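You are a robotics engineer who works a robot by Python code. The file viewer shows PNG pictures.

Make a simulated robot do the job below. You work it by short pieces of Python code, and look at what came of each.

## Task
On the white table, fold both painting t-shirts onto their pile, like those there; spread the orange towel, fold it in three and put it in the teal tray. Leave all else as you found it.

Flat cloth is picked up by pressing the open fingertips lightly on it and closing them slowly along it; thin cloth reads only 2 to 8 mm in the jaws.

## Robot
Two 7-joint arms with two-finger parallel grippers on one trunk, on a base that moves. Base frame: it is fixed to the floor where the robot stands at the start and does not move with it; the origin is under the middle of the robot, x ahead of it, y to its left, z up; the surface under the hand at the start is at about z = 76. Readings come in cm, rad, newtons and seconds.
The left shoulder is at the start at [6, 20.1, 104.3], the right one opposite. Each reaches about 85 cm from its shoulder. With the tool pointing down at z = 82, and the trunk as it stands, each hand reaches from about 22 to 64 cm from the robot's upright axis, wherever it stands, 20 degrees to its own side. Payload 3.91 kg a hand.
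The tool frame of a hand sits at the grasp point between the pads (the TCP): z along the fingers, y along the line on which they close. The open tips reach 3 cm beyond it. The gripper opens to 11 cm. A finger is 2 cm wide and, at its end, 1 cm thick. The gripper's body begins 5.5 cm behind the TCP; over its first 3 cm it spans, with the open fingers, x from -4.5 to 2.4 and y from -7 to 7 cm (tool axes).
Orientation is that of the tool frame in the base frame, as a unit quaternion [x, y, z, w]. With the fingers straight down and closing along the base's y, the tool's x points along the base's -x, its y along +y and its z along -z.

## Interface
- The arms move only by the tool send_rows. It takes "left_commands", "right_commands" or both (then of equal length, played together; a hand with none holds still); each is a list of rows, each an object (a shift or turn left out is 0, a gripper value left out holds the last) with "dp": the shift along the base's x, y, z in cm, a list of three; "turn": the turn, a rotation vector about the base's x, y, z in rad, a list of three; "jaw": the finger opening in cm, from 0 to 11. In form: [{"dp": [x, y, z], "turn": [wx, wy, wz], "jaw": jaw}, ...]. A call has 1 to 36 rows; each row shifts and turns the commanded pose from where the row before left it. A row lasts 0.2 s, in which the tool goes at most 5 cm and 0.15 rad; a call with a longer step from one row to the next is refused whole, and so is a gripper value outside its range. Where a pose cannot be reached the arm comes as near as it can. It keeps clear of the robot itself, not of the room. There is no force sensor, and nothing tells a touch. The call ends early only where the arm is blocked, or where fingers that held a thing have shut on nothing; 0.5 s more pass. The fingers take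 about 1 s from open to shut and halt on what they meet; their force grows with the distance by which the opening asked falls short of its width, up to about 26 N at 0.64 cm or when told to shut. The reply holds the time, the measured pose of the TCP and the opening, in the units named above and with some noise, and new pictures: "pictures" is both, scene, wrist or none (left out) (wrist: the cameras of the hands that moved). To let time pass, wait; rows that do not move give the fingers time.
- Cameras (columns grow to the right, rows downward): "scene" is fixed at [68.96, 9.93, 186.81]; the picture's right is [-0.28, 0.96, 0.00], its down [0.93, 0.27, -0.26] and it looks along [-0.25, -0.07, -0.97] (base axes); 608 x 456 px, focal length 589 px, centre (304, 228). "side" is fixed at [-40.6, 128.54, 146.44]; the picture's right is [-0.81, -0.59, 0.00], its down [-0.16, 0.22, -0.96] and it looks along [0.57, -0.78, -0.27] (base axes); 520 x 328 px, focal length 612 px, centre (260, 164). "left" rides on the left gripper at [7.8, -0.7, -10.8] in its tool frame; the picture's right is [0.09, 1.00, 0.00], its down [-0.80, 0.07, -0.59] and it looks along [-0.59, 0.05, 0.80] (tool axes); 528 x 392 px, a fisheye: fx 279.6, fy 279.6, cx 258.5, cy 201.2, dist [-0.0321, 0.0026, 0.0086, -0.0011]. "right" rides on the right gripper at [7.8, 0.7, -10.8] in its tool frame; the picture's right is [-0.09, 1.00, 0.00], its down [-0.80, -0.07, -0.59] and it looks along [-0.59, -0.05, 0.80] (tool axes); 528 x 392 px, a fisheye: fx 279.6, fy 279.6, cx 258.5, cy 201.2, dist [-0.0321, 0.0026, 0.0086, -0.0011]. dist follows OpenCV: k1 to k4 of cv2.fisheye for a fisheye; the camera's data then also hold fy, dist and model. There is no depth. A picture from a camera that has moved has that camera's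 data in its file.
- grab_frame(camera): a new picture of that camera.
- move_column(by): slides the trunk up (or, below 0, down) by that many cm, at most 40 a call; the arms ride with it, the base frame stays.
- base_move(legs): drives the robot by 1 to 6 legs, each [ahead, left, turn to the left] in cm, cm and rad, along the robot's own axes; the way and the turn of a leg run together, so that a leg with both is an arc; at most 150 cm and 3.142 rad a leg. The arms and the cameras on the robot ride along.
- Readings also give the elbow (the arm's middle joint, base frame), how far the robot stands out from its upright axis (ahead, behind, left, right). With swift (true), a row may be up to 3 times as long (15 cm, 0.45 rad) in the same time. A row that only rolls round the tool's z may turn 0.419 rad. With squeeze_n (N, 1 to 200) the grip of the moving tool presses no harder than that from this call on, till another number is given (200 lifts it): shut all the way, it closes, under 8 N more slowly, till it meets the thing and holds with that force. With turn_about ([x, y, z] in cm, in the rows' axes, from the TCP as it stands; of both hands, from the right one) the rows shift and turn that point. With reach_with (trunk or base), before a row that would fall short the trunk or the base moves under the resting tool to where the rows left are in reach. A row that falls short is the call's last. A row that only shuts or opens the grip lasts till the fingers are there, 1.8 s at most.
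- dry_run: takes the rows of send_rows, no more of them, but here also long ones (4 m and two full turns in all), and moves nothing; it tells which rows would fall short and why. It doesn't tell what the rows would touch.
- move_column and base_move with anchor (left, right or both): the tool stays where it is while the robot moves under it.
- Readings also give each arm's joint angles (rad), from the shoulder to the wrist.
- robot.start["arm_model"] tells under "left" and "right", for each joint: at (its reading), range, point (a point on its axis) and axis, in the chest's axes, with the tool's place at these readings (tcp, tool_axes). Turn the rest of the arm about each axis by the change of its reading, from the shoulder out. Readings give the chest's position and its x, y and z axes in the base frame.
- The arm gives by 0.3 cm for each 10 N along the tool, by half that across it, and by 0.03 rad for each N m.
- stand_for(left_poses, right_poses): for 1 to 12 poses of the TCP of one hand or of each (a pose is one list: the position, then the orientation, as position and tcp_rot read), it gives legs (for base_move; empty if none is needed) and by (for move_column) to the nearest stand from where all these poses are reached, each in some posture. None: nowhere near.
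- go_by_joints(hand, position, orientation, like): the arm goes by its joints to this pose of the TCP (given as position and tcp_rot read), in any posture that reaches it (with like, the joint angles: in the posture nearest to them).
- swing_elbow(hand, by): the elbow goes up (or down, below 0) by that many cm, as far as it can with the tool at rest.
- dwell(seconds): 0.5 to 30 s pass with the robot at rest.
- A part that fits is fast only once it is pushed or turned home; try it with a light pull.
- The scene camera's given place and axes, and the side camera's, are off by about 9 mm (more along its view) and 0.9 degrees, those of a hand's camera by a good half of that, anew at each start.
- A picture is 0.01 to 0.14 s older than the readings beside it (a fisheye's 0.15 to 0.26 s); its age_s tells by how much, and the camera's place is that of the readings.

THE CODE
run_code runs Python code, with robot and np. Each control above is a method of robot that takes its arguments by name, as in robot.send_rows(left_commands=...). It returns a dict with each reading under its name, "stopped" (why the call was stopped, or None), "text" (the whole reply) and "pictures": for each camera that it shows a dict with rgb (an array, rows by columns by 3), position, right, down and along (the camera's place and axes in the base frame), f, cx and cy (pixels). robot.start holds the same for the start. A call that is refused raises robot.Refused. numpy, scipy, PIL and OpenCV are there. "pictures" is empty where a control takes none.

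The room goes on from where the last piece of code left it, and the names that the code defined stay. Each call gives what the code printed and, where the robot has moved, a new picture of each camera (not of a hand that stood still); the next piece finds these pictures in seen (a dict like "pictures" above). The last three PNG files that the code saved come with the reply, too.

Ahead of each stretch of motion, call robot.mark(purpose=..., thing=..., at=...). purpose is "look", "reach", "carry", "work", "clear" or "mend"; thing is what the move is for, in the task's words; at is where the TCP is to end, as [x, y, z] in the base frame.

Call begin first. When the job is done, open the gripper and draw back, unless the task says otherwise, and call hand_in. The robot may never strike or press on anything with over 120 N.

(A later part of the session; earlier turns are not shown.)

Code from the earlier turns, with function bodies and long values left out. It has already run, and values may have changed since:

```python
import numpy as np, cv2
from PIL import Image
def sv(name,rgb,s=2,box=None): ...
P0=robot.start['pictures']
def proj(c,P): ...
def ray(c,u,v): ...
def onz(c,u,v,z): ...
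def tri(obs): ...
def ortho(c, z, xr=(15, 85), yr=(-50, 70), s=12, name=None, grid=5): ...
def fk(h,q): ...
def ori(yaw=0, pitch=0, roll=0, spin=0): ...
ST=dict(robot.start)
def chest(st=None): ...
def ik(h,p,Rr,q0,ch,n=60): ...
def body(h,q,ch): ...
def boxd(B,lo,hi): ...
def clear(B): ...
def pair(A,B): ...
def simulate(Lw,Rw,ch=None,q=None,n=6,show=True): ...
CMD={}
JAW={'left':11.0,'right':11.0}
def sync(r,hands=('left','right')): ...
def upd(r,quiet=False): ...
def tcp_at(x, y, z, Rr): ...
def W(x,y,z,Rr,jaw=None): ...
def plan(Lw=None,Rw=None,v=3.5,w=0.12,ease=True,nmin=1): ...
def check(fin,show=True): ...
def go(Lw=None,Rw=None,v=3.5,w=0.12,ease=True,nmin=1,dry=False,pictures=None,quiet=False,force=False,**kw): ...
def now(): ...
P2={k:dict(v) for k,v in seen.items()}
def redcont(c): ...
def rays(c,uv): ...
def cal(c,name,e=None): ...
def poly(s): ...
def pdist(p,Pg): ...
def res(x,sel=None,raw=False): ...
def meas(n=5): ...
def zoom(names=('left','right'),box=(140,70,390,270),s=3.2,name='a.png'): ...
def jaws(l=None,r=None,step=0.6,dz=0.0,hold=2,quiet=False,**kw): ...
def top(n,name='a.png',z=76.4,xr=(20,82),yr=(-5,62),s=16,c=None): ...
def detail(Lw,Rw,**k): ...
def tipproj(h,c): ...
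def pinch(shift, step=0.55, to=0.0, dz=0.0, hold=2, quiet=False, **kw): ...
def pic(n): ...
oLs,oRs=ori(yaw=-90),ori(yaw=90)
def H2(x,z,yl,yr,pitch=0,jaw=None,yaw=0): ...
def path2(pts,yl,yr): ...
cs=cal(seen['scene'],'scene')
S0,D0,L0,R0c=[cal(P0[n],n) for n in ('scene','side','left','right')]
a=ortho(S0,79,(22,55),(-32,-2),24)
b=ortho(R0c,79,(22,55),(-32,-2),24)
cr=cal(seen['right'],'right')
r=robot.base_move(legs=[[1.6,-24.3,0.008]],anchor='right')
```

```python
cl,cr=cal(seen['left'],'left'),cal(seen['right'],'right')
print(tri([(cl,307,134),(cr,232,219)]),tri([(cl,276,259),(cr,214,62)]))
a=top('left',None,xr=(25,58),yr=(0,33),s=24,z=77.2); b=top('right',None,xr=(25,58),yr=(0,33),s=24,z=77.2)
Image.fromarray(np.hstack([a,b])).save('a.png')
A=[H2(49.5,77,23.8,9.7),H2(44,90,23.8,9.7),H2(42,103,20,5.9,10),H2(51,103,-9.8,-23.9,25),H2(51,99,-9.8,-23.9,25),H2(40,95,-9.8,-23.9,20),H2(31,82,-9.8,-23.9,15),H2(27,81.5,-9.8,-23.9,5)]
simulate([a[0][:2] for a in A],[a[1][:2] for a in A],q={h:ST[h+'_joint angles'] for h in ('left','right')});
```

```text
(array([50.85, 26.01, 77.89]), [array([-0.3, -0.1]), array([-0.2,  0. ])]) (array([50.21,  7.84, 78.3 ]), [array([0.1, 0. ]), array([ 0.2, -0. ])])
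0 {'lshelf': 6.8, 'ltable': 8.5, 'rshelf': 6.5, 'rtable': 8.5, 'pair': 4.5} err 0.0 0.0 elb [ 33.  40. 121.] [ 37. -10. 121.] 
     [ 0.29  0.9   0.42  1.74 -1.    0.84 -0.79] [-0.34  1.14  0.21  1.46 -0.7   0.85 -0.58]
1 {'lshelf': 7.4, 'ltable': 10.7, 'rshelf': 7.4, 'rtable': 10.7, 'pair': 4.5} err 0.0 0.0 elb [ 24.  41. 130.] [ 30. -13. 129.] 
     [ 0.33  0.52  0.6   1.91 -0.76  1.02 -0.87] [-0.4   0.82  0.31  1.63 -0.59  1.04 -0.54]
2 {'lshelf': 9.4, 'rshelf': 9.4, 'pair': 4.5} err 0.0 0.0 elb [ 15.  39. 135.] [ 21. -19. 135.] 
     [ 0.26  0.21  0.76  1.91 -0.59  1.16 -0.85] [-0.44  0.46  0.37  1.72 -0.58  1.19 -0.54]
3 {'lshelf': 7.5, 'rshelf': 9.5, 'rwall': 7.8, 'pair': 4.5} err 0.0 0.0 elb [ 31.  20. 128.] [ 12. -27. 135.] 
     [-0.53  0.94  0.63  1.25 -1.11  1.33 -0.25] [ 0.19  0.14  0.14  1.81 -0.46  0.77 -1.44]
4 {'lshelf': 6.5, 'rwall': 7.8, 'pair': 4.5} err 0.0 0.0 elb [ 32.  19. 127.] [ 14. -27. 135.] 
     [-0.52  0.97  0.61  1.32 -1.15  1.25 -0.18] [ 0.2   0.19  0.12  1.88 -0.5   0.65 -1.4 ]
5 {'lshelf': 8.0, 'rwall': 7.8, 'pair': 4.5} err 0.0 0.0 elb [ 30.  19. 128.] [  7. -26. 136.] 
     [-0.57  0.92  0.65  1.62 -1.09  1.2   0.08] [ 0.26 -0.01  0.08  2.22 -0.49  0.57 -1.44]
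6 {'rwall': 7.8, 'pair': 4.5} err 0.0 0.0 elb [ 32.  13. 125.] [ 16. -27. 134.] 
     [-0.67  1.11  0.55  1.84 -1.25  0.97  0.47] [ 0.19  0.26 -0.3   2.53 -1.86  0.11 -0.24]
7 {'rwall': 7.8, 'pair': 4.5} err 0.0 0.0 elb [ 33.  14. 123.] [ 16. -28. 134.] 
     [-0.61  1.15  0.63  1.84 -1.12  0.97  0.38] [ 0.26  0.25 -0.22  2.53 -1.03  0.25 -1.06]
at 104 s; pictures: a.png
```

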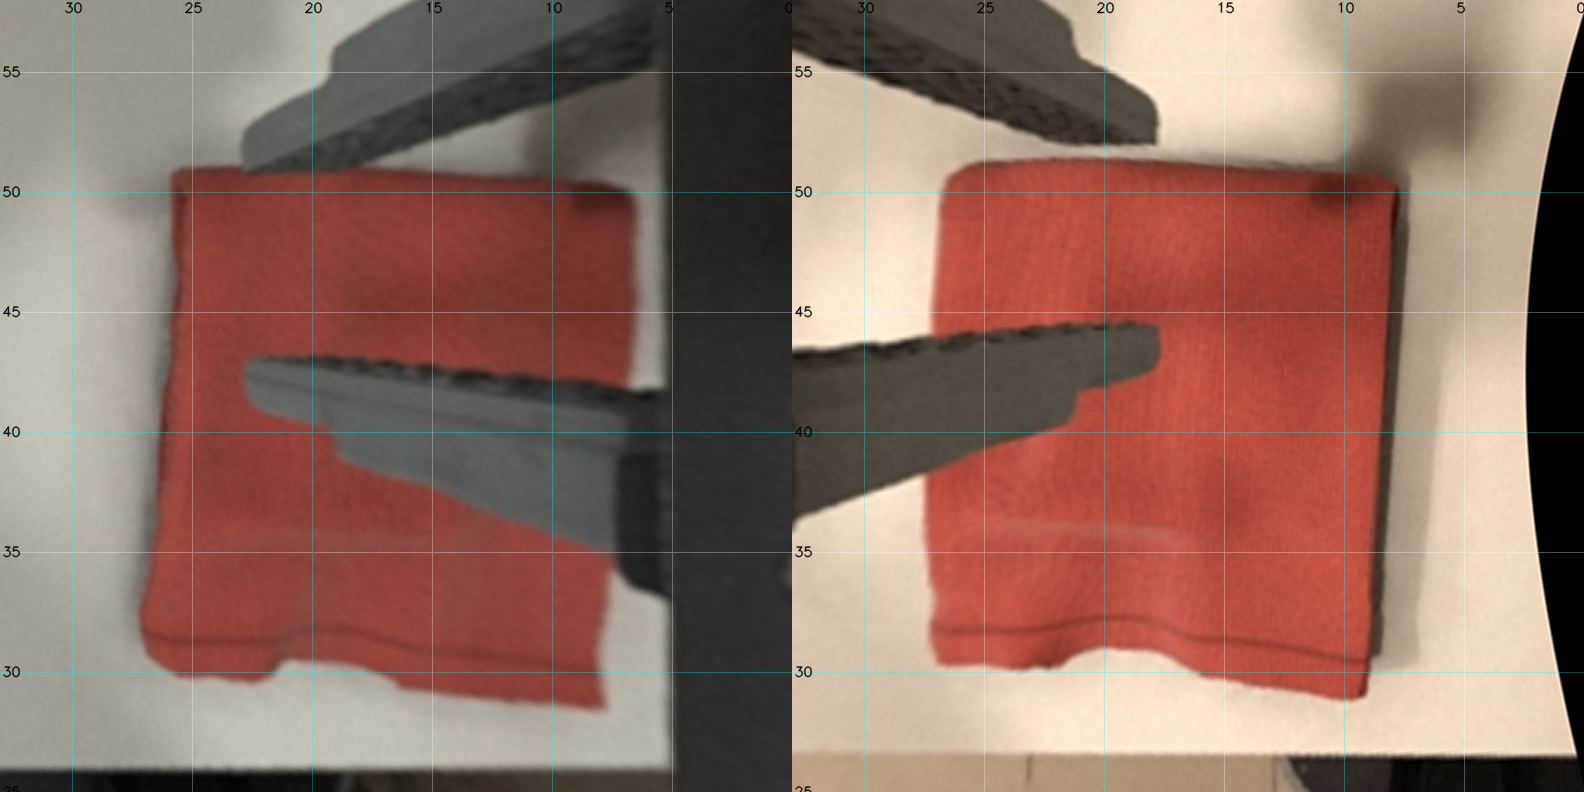

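```python
oLs2,oRs2=ori(yaw=-92),ori(yaw=88)
go([W(49.4,23.9,80,oLs2,3.6),W(49.4,23.9,76.7,oLs2)],[W(48.9,9.8,80,oRs2,3.6),W(48.9,9.8,76.7,oRs2)],v=[3,1.1])
zoom(name='a.png',box=(150,70,400,270),s=3) if False else None
pa={h:pic(h) for h in ('left','right')}
robot.mark(purpose='work',thing='red painting t-shirt: pinch the fold edge',at=list(CMD['right'][0]))
pinch({'left':[0,0,0],'right':[0,0,0]})
pb={h:pic(h) for h in ('left','right')}
def quad(ps,name='a.png',box=(150,80,380,230),s=3.3):
    rows=[np.hstack([np.array(Image.fromarray(p[n]['rgb']).crop(box).resize((int((box[2]-box[0])*s),int((box[3]-box[1])*s)),Image.LANCZOS)) for n in ('left','right')]) for p in ps]
    Image.fromarray(np.vstack(rows)).save(name)
quad([pa,pb])
```

```text
rows 9 {'l_ikerr': 0.0, 'lshelf': 6.0, 'ltable': 8.2, 'r_ikerr': 0.0, 'rshelf': 6.4, 'rtable': 8.2, 'pair': 4.5}
t 105.6 stopped: None base [1.65, 5.6, 0.002] chest z 104.31
  left [49.37 23.82 79.9 ] err [-0.03 -0.08  0.2 ] ang 0.005 jaw 3.62 elb [32.9, 39.9, 121.7] q [0.288, 0.892, 0.407, 1.747, -0.991, 0.82, -0.824]
  right [48.88  9.76 79.86] err [-0.02 -0.04  0.16] ang 0.003 jaw 3.56 elb [36.2, -9.8, 121.5] q [-0.349, 1.129, 0.199, 1.485, -0.695, 0.826, -0.539]
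t 108.4 stopped: stopped in row 4 (right hand): the held thing left the tool; the commanded pose is now the measured one base [1.65, 5.6, 0.002] chest z 104.28
  left [49.49 23.77 79.99] err [ 0.09 -0.13  0.29] ang 0.006 jaw 1.67 elb [32.9, 39.7, 121.8] q [0.279, 0.89, 0.401, 1.745, -0.995, 0.826, -0.815]
  right [48.94  9.85 79.96] err [0.04 0.05 0.26] ang 0.003 jaw 1.46 elb [36.2, -9.6, 121.5] q [-0.354, 1.129, 0.197, 1.48, -0.693, 0.836, -0.536]
clock: 108.4
left_position: [49.49, 23.77, 79.99]
left_tcp_rot: [0.718, 0.696, 0.002, -0.001]
left_opening: 1.67
left_joint angles: [0.279, 0.89, 0.401, 1.745, -0.995, 0.826, -0.815]
left_elbow: [32.9, 39.7, 121.8]
right_position: [48.94, 9.85, 79.96]
right_tcp_rot: [-0.695, 0.719, -0.001, -0.001]
right_opening: 1.46
right_joint angles: [-0.354, 1.129, 0.197, 1.48, -0.693, 0.836, -0.536]
right_elbow: [36.2, -9.6, 121.5]
left joints allow a turn about the tool's z of: [2.269, -5.411]
right joints allow a turn about the tool's z of: [4.712, -2.618]
trunk travel left (down, up): [-48.7, 10.3]
robot x, y, heading: [1.65, 5.6, 0.002]
stands out: [54.0, 29.0, 42.0, 29.0]
chest position: [1.8, 5.66, 104.28]
chest axes: [[1.0, -0.0028, -0.0022], [0.0028, 1.0, -0.0007], [0.0022, 0.0007, 1.0]]
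stopped in row 4 (right hand): the held thing left the tool; the commanded pose is now the measured one
at 108 s; pictures: scene, right, left, side, a.png
```

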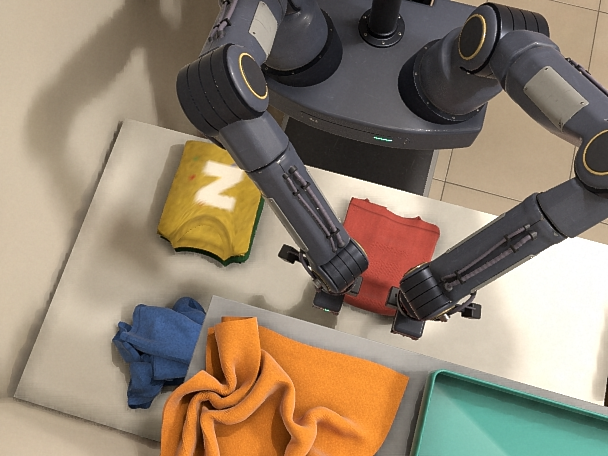

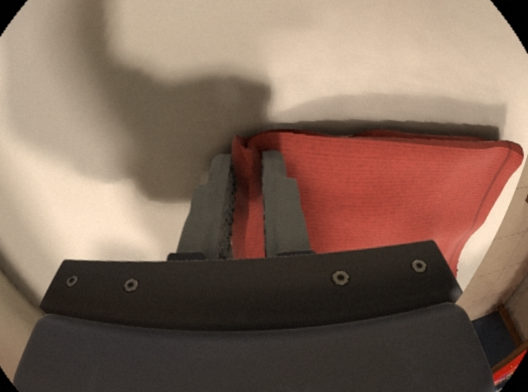

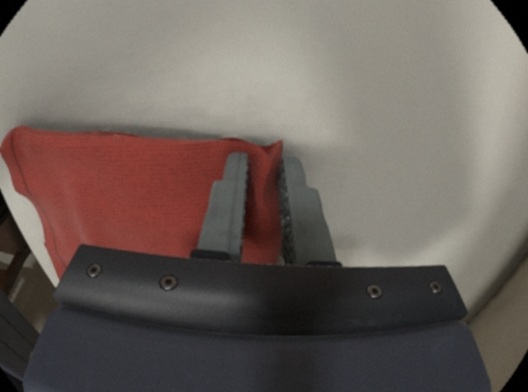

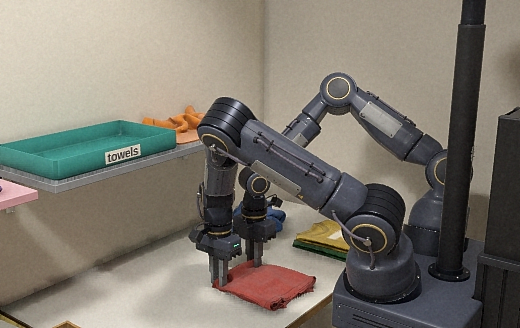

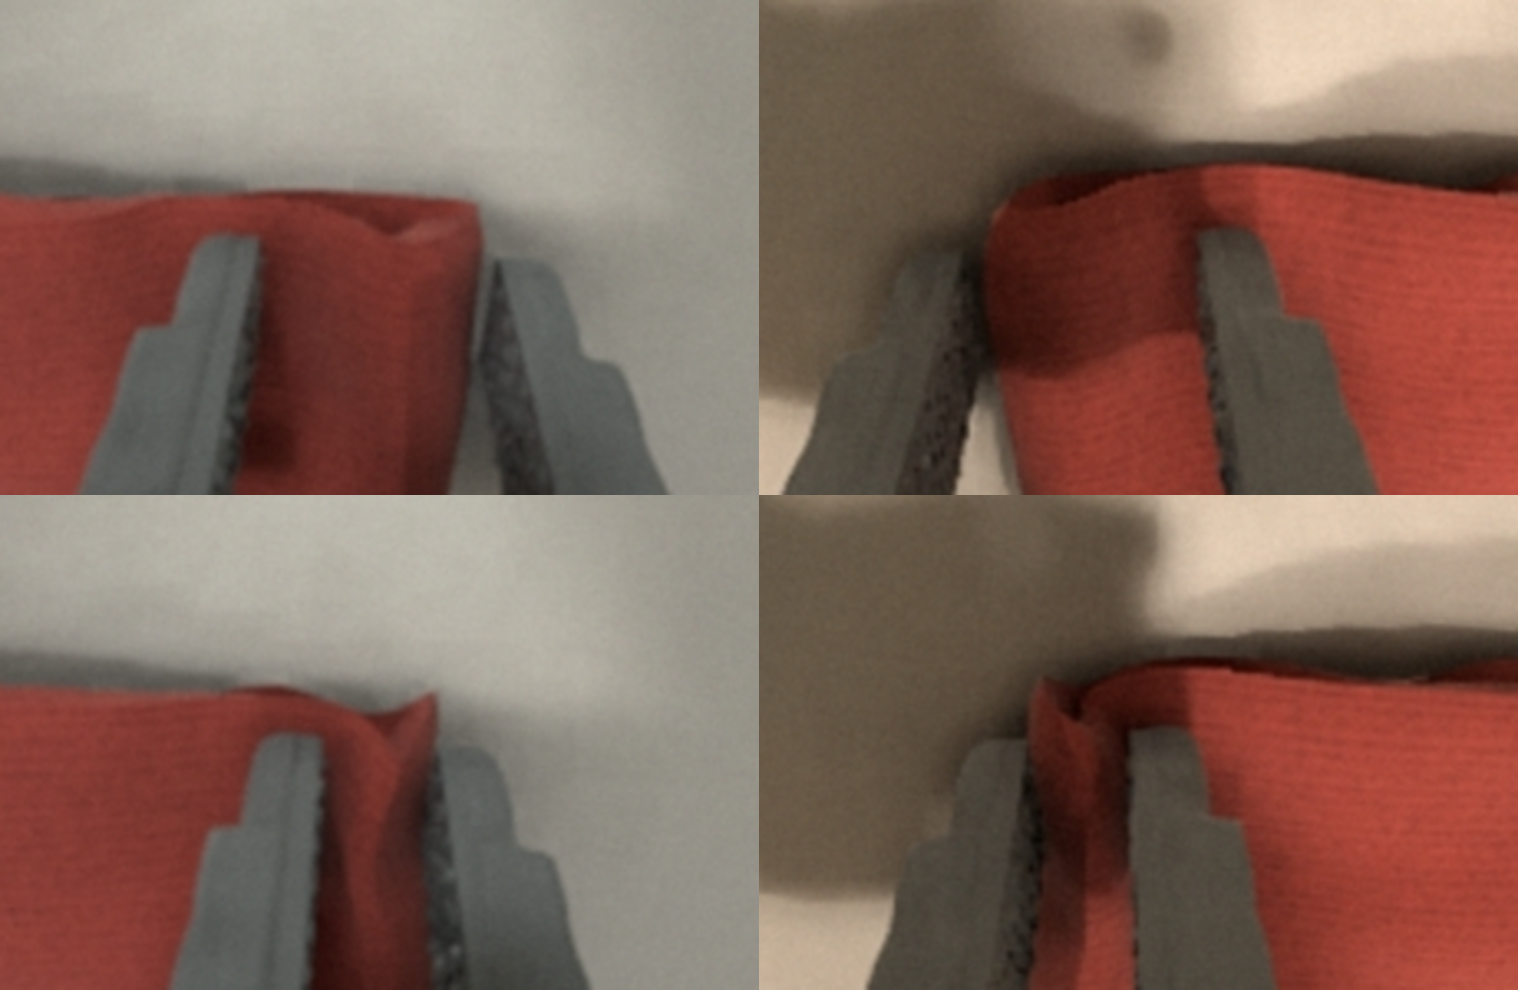

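```python
JAW['left']=JAW['right']=1.5
jaws(0,0,step=0.75,hold=1)
quad([{h:pic(h) for h in ('left','right')}])
```

```text
t 109.8 stopped: None base [1.65, 5.6, 0.002] chest z 104.29
  left [49.43 23.81 80.02] err [-0.06  0.04  0.03] ang 0.003 jaw 0.78 elb [32.9, 39.8, 121.8] q [0.281, 0.89, 0.403, 1.745, -0.991, 0.826, -0.82]
  right [48.95  9.89 80.05] err [0.01 0.04 0.09] ang 0.002 jaw 0.68 elb [36.2, -9.6, 121.5] q [-0.354, 1.129, 0.199, 1.477, -0.691, 0.84, -0.538]
at 110 s; pictures: scene, right, left, side, a.png
```

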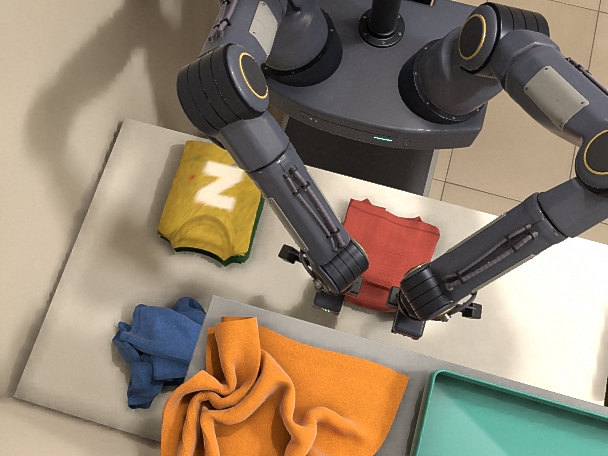

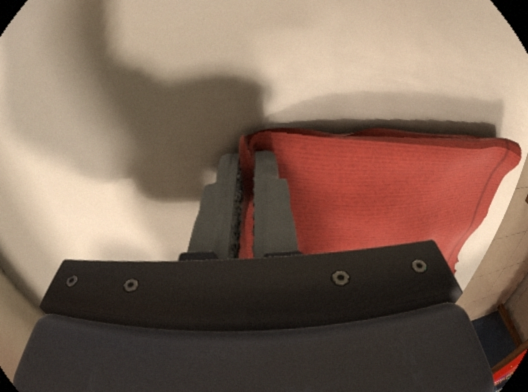

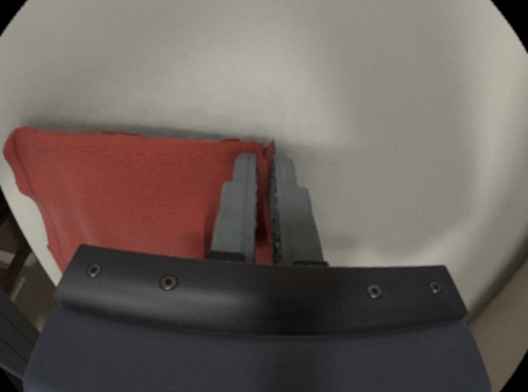

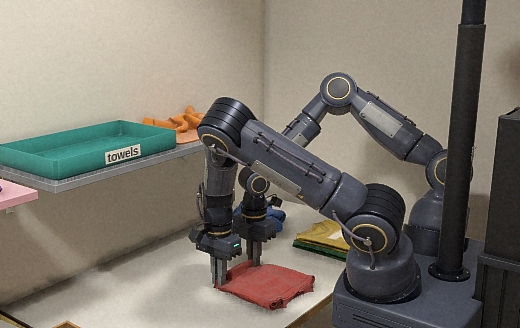

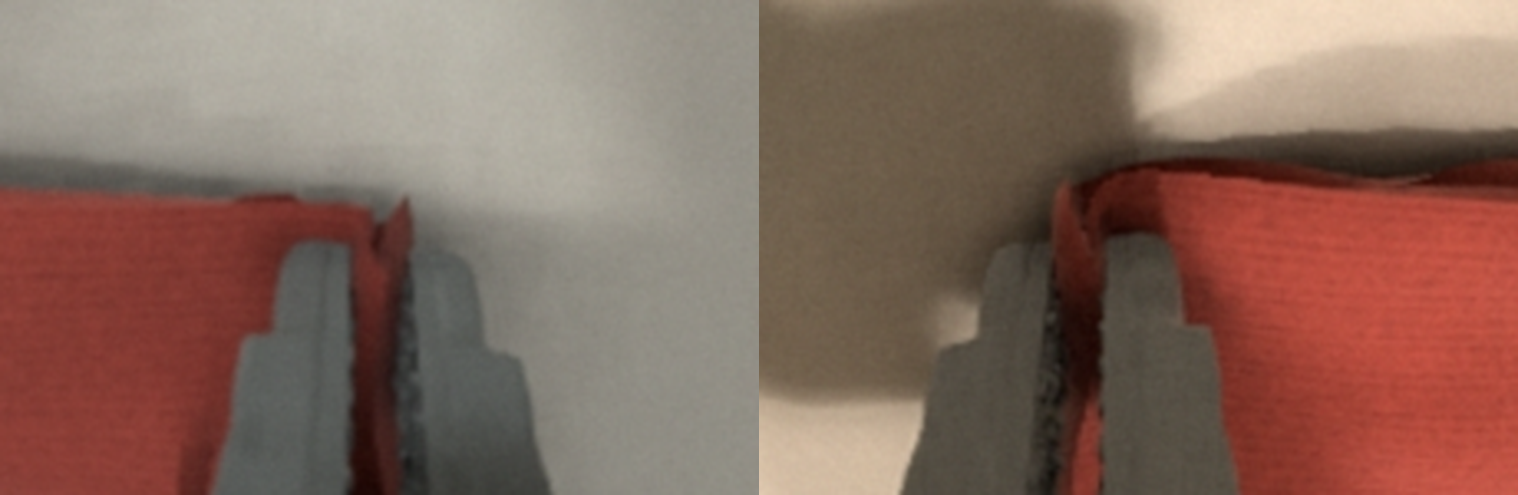

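```python
def H2y(x,z,yc,hw,pitch=0,jaw=None): return H2(x,z,yc+hw,yc-hw,pitch,jaw)
def path2y(pts,hw):
    a=[H2y(p[0],p[1],p[2],hw,*p[3:]) for p in pts]; return [x[0] for x in a],[x[1] for x in a]
hw=7.05
Lw,Rw=path2y([(47.5,84,16.85,0),(43,95,16.85,3),(42,103,13,10),(46,104,-2,18),(50.5,103.3,-16.7,24)],hw)
robot.mark(purpose='carry',thing='red painting t-shirt onto the pile',at=list(tcp_at(29,-23.8,82,oRs)))
go(Lw,Rw,v=2.6); now()
```

```text
rows 25 {'l_ikerr': 0.0, 'lshelf': 7.0, 'ltable': 9.5, 'r_ikerr': 0.0, 'rshelf': 7.0, 'rtable': 9.4, 'rwall': 7.9, 'pair': 4.3}
t 115.8 stopped: None base [1.65, 5.6, 0.002] chest z 104.36
  left [ 49.31  -9.79 105.94] err [ 0.03 -0.14 -0.1 ] ang 0.008 jaw 0.73 elb [30.6, 19.5, 128.4] q [-0.548, 0.92, 0.609, 1.251, -1.058, 1.332, -0.265]
  right [ 49.28 -23.85 105.92] err [ 0.   -0.1  -0.12] ang 0.005 jaw 0.62 elb [11.6, -26.6, 135.7] q [0.122, 0.124, 0.086, 1.817, -0.447, 0.794, -1.435]
{'left': {'shelf': np.float64(7.9), 'table': np.float64(23.1), 'wall': np.float64(27.3)}, 'right': {'shelf': np.float64(15.9), 'table': np.float64(23.0), 'wall': np.float64(7.8)}} pair 4.4
at 116 s; pictures: scene, right, left, side
```

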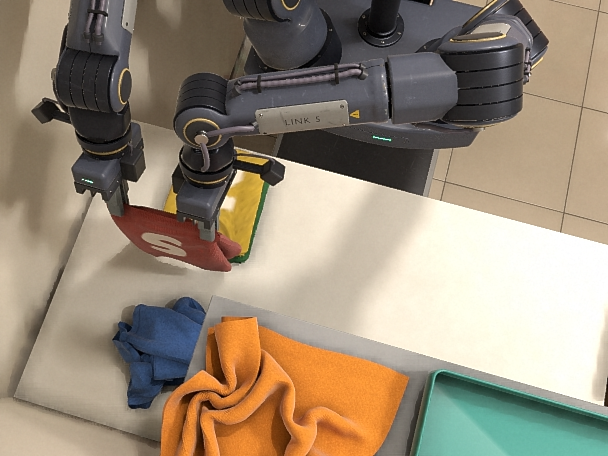

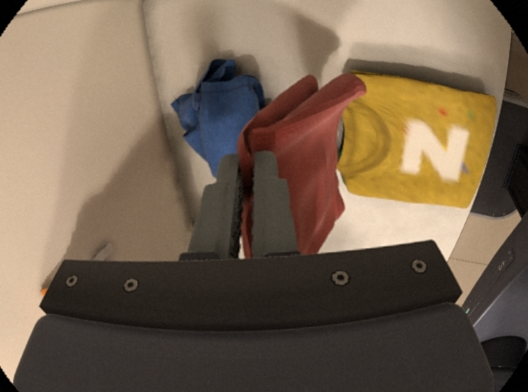

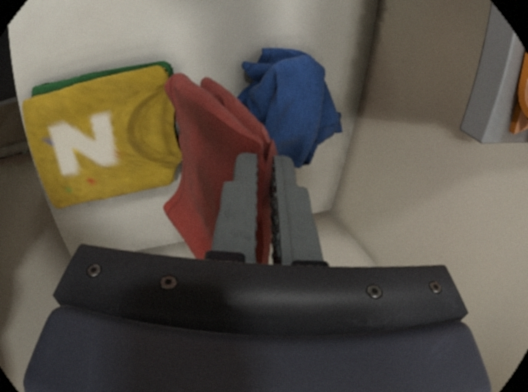

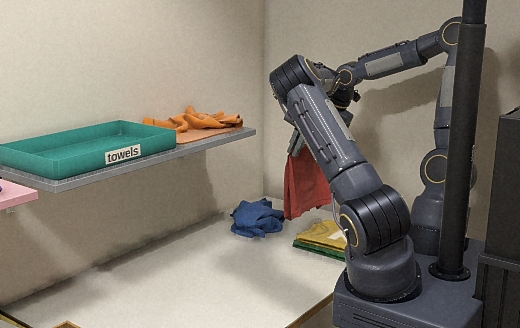

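```python
cl,cr,cs,cd=[cal(seen[n],n) for n in ('left','right','scene','side')]
print('hem corner left',tri([(cl,172,77),(cr,344,205),(cs,240,247)]))
print('hem corner right',tri([(cl,165,208),(cr,364,80)]))
print('shoulder left',tri([(cl,205,79),(cs,230,269),(cd,287,220)]))
quad([{h:seen[h] for h in ('left','right')}],box=(130,50,400,270),s=2.9)
sv('b.png',seen['scene']['rgb'],6,(90,170,290,300)); sv('c.png',seen['side']['rgb'],7,(220,120,380,270))
```

```text
hem corner left (array([47.39, -8.08, 84.09]), [array([-1.8,  1.5]), array([-0.7,  0.2]), array([0.4, 0.9])])
hem corner right (array([ 45.73, -25.43,  84.56]), [array([ 1.5, -0.2]), array([1.9, 0.2])])
shoulder left (array([51.37, -8.71, 83.93]), [array([-0.7,  1.9]), array([ 0.3, -1.1]), array([-1.3,  0.2])])
at 116 s; pictures: a.png, b.png, c.png
```

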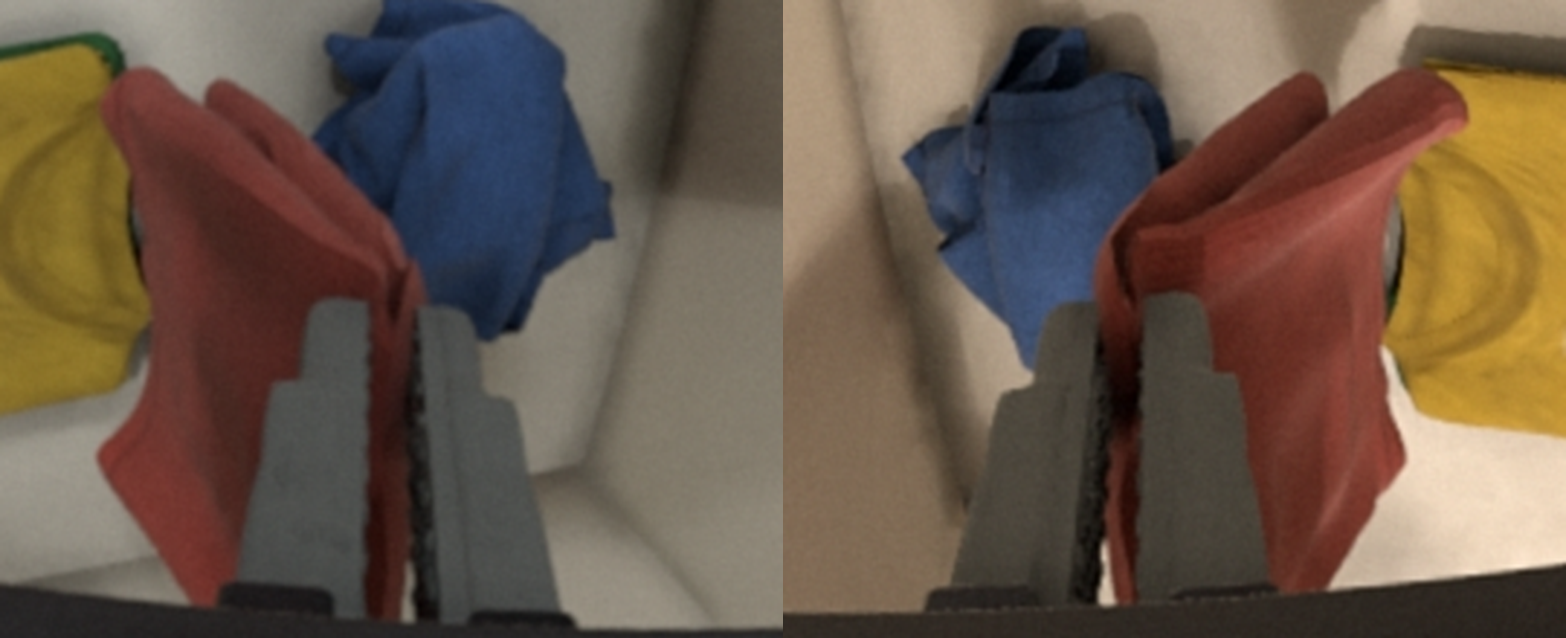

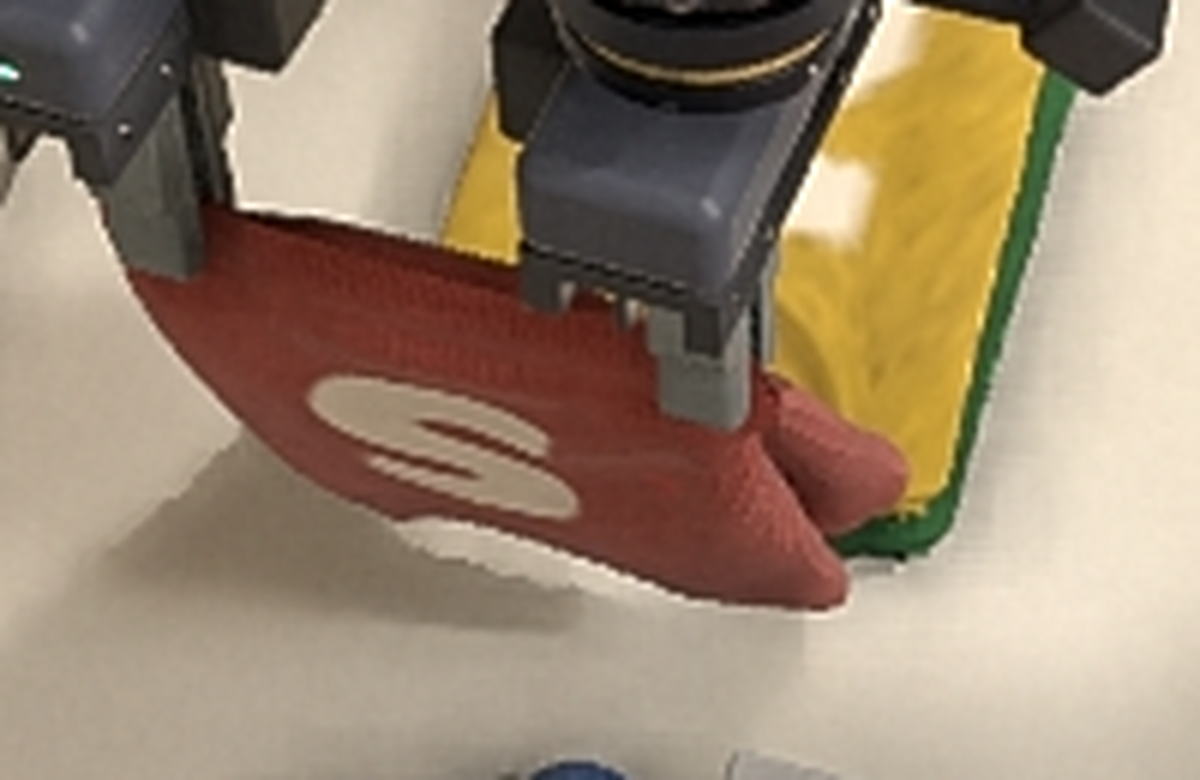

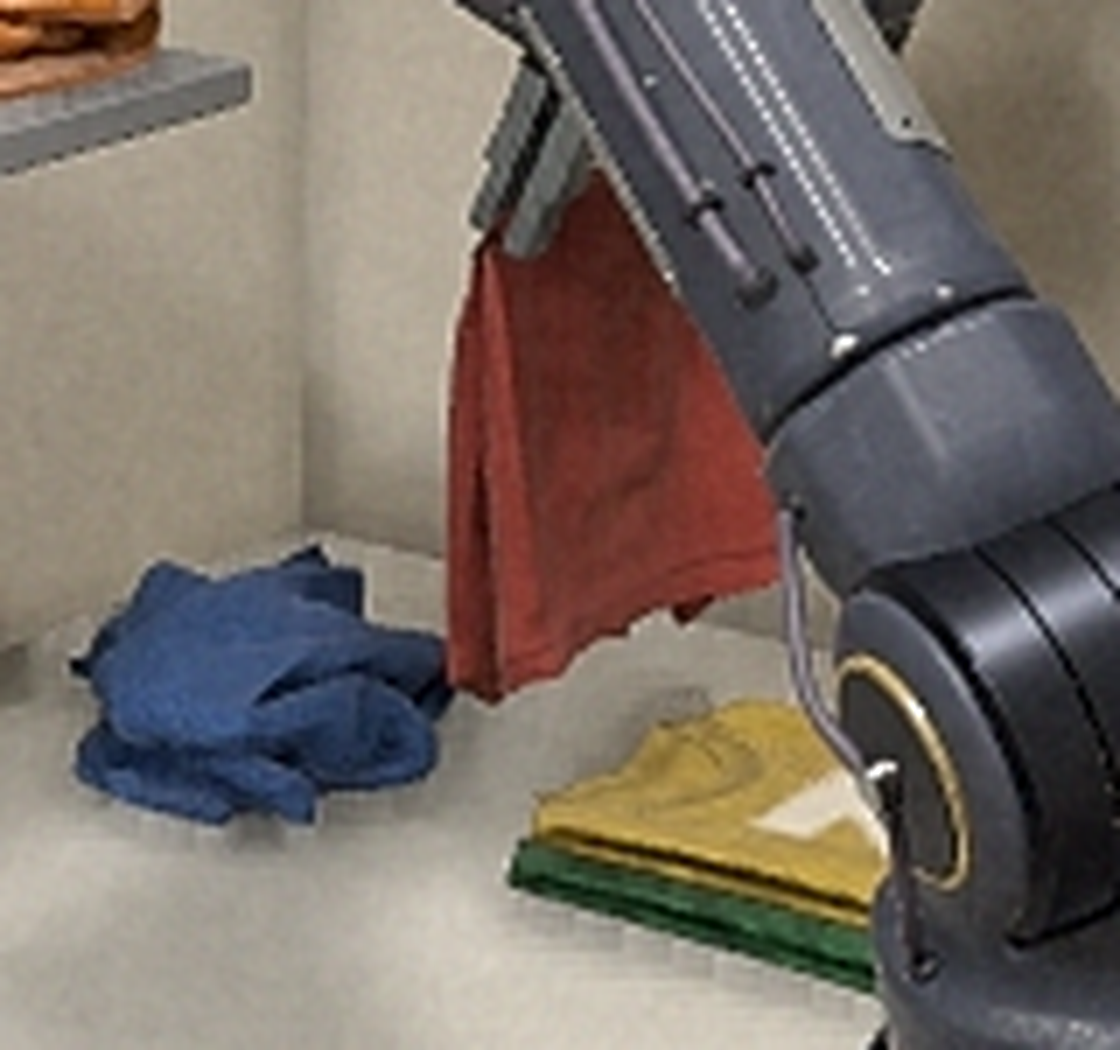

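```python
Lw,Rw=path2y([(53.5,101.5,-16.7,29),(53,98.7,-16.7,29),(46,97.3,-16.7,26),(38,92.8,-16.7,22),(32,86,-16.7,17),(29.5,82.3,-16.7,14)],hw)
go(Lw,Rw,v=2.2,dry=True)
go(Lw,Rw,v=2.2); now()
```

```text
rows 18 {'l_ikerr': 0.0, 'lshelf': 5.1, 'r_ikerr': 0.0, 'rwall': 7.9, 'pair': 4.5}
dry: every row is in reach
rows 18 {'l_ikerr': 0.0, 'lshelf': 5.1, 'r_ikerr': 0.0, 'rwall': 7.9, 'pair': 4.5}
t 120.9 stopped: None base [1.65, 5.6, 0.002] chest z 104.28
  left [28.81 -9.68 85.07] err [ 0.04 -0.03 -0.14] ang 0.001 jaw 0.73 elb [30.7, 13.0, 125.4] q [-0.691, 1.094, 0.541, 1.866, -1.215, 0.953, 0.483]
  right [ 28.78 -23.87  85.21] err [ 0.01 -0.12 -0.  ] ang 0.005 jaw 0.65 elb [14.7, -27.0, 134.9] q [0.164, 0.218, -0.335, 2.562, -1.623, 0.11, -0.492]
{'left': {'shelf': np.float64(27.0), 'table': np.float64(12.7), 'wall': np.float64(27.5)}, 'right': {'shelf': np.float64(32.2), 'table': np.float64(12.8), 'wall': np.float64(7.7)}} pair 4.7
at 121 s; pictures: scene, right, left, side
```

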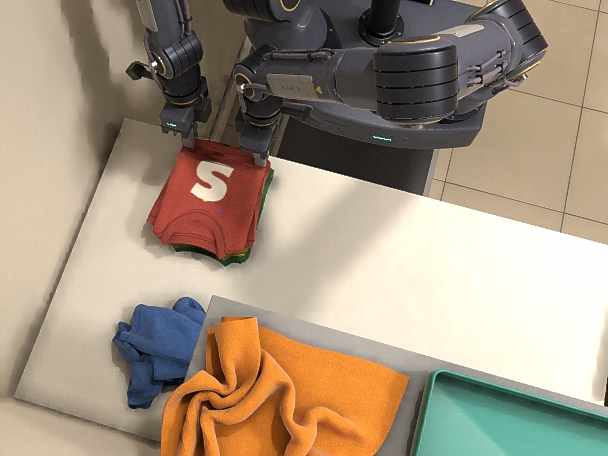

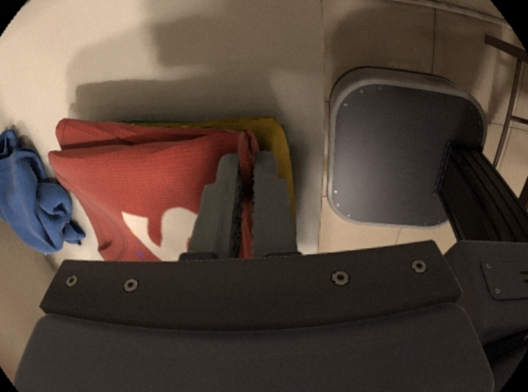

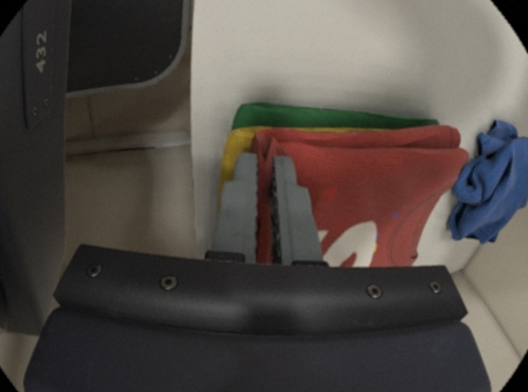

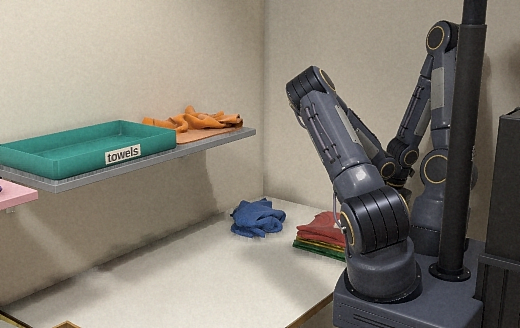

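```python
robot.mark(purpose='clear',thing='red painting t-shirt on the pile',at=list(tcp_at(36,-20,97,oRs)))
jaws(2.6,2.6,step=0.9,hold=1,quiet=True)
Lw,Rw=path2y([(27.3,82.3,-16.7,5),(26.5,86,-16.7,0)],hw)
Lw.append(W(36,4,98,ori(yaw=-50,pitch=5),4)); Rw.append(W(38,-19,98,ori(yaw=45,pitch=5),4))
go(Lw,Rw,v=[1.3,2.2,3.5]); now()
top('scene','a.png',xr=(20,60),yr=(-35,5),s=24,z=81.5,c=pic('scene'));
```

```text
rows 12 {'l_ikerr': 0.0, 'r_ikerr': 0.0, 'rwall': 7.9, 'pair': 3.6}
t 125.8 stopped: None base [1.65, 5.6, 0.002] chest z 104.36
  left [ 36.22   3.78 100.96] err [ 0.02  0.02 -0.08] ang 0.005 jaw 4.05 elb [25.29, 32.8, 132.3] q [-0.164, 0.557, 0.752, 1.887, -0.661, 1.134, 0.368]
  right [ 38.2  -18.9  100.98] err [-0.02 -0.12 -0.06] ang 0.002 jaw 4.08 elb [9.8, -26.3, 136.0] q [0.093, 0.07, 0.124, 2.033, -0.356, 1.011, -0.583]
{'left': {'shelf': np.float64(15.8), 'table': np.float64(23.1), 'wall': np.float64(38.8)}, 'right': {'shelf': np.float64(20.1), 'table': np.float64(23.1), 'wall': np.float64(10.2)}} pair 8.7
at 126 s; pictures: scene, right, left, side, a.png
```

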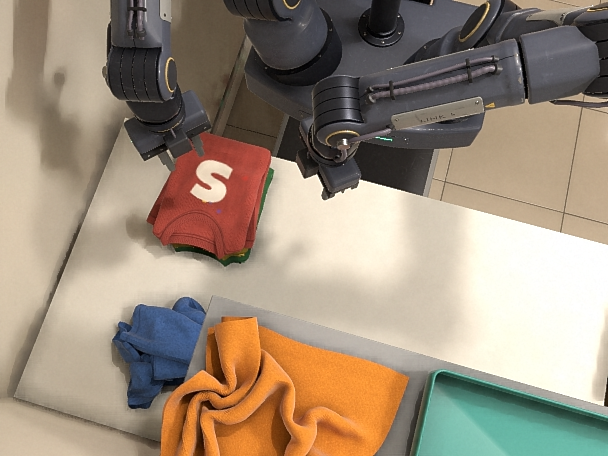

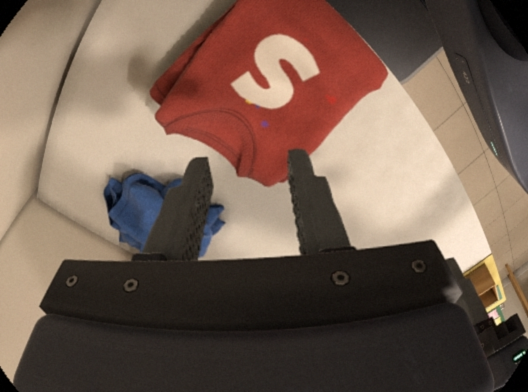

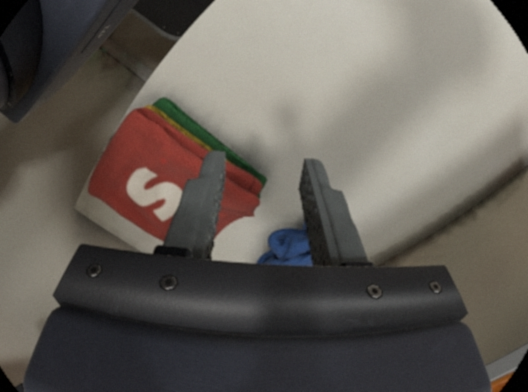

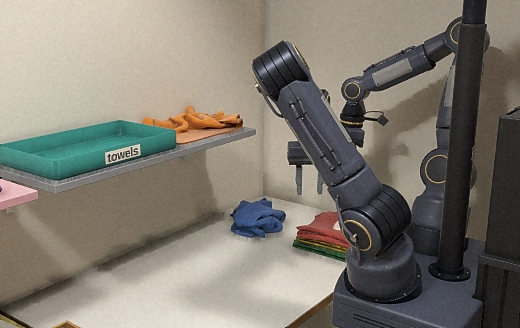

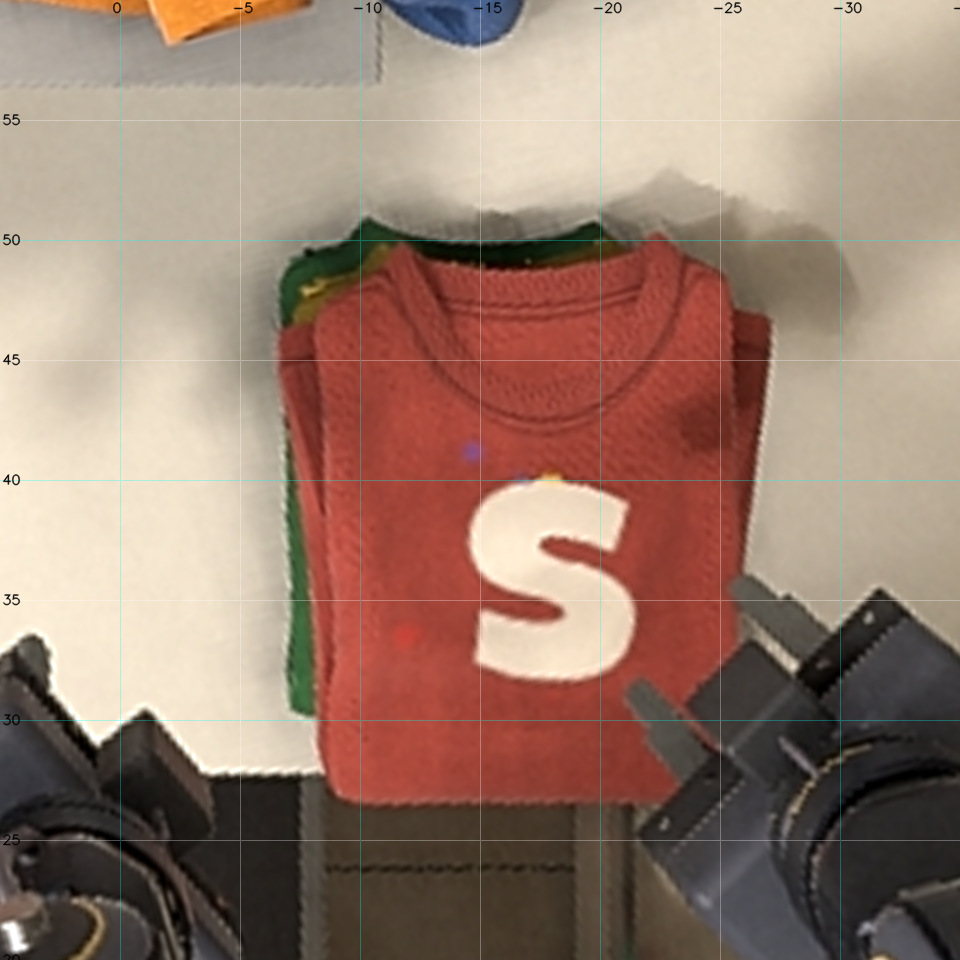

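```python
robot.mark(purpose='reach',thing='blue painting t-shirt',at=list(tcp_at(66,-17,90,ori(pitch=15))))
go([W(38,12,104,ori(yaw=-10,pitch=5))],[W(66,-18,91,ori(pitch=12),5)]); now()
p=pic('right'); sv('a.png',p['rgb'],4,(100,0,430,260))
sv('b.png',P0['scene']['rgb'],9,(100,285,220,420))
```

```text
rows 10 {'l_ikerr': 0.0, 'r_ikerr': 0.0, 'rshelf': 5.7, 'pair': 9.1}
t 128.8 stopped: None base [1.65, 5.6, 0.002] chest z 104.36
  left [ 38.29  11.93 106.92] err [-0.02 -0.01 -0.12] ang 0.005 jaw 4.05 elb [17.4, 35.9, 135.1] q [-0.093, 0.293, 0.63, 1.85, -0.503, 1.255, 0.735]
  right [ 66.28 -18.11  94.06] err [-0.07 -0.11 -0.08] ang 0.006 jaw 4.97 elb [32.9, -21.6, 125.6] q [-0.03, 0.852, -0.047, 1.11, -0.372, 0.99, 0.134]
{'left': {'shelf': np.float64(16.7), 'table': np.float64(23.1), 'wall': np.float64(46.2)}, 'right': {'shelf': np.float64(6.7), 'table': np.float64(22.4), 'wall': np.float64(15.1)}} pair 21.4
at 129 s; pictures: scene, right, left, side, a.png, b.png
```

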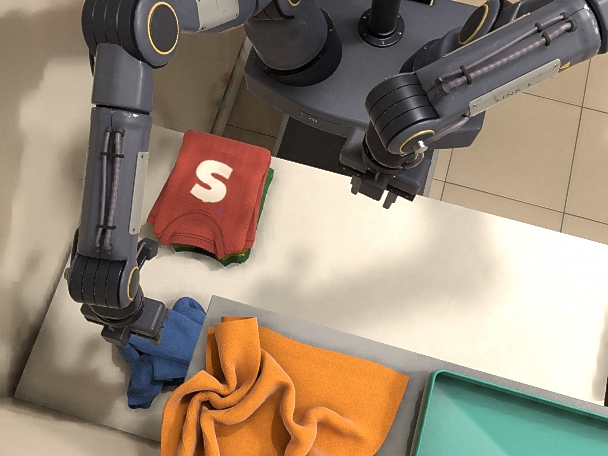

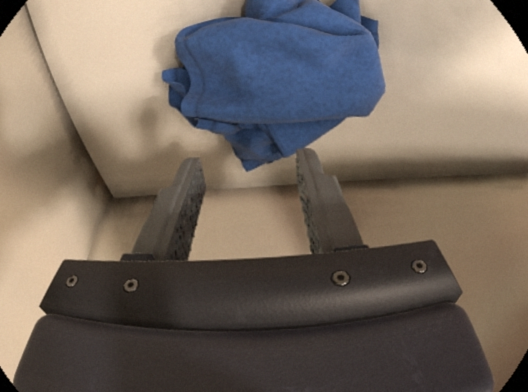

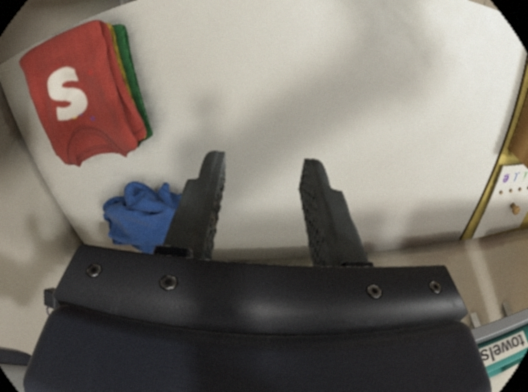

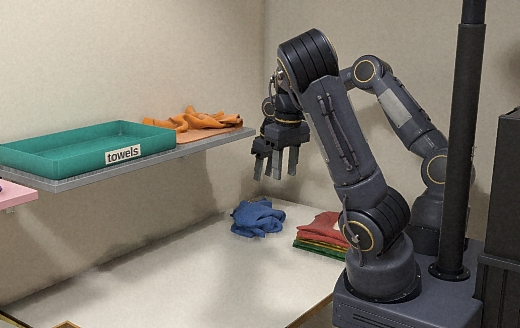

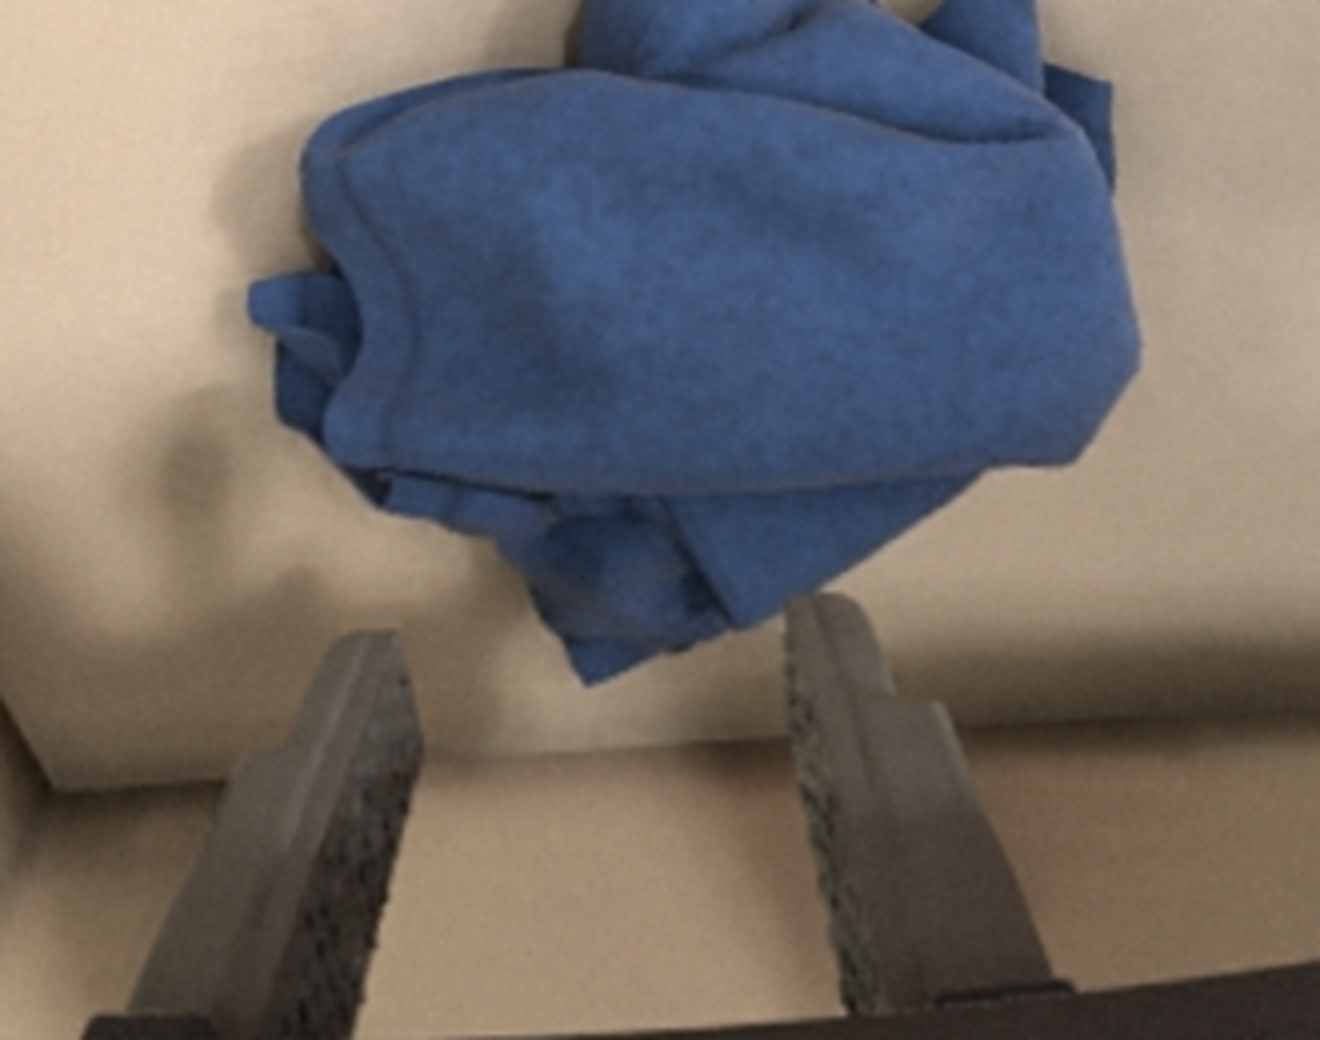

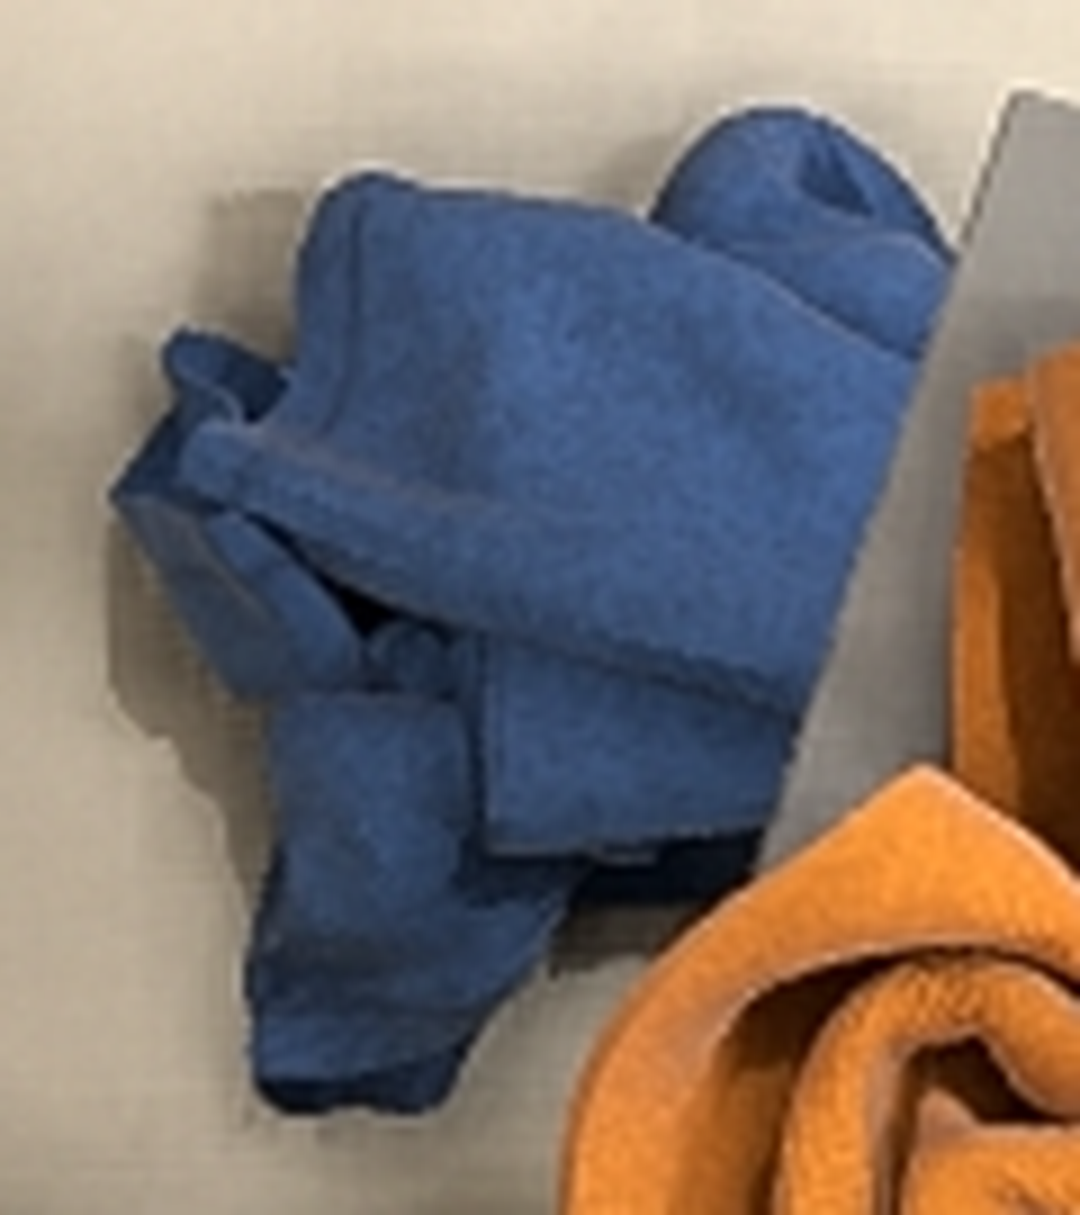

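```python
def enh(rgb,box,s,lo=1,hi=99.5):
    im=np.array(Image.fromarray(rgb).crop(box).resize((int((box[2]-box[0])*s),int((box[3]-box[1])*s)),Image.BICUBIC)).astype(np.float32)
    m=im[...,2]>im[...,0]*1.15
    g=im[...,2]*0.6+im[...,1]*0.4
    a,b=np.percentile(g[m],[lo,hi]) if m.sum()>50 else (0,255)
    o=np.clip((g-a)/(b-a),0,1)*230+10
    out=np.where(m[...,None],np.stack([o*0.8,o*0.9,o],-1),im*0.6+90)
    return out.astype(np.uint8)
def avg(n,k=6):
    ps=[pic(n) for _ in range(k)]; c=dict(ps[0]); c['rgb']=np.mean([q['rgb'] for q in ps],0).round().astype(np.uint8); return c
Pb=avg('right')
Image.fromarray(enh(Pb['rgb'],(150,0,400,185),6)).save('a.png')
Image.fromarray(enh(P2['left']['rgb'],(15,80,170,220),8)).save('b.png')
Image.fromarray(enh(avg('side')['rgb'],(222,190,294,245),16)).save('c.png')
```

```text
at 129 s; pictures: a.png, b.png, c.png
```

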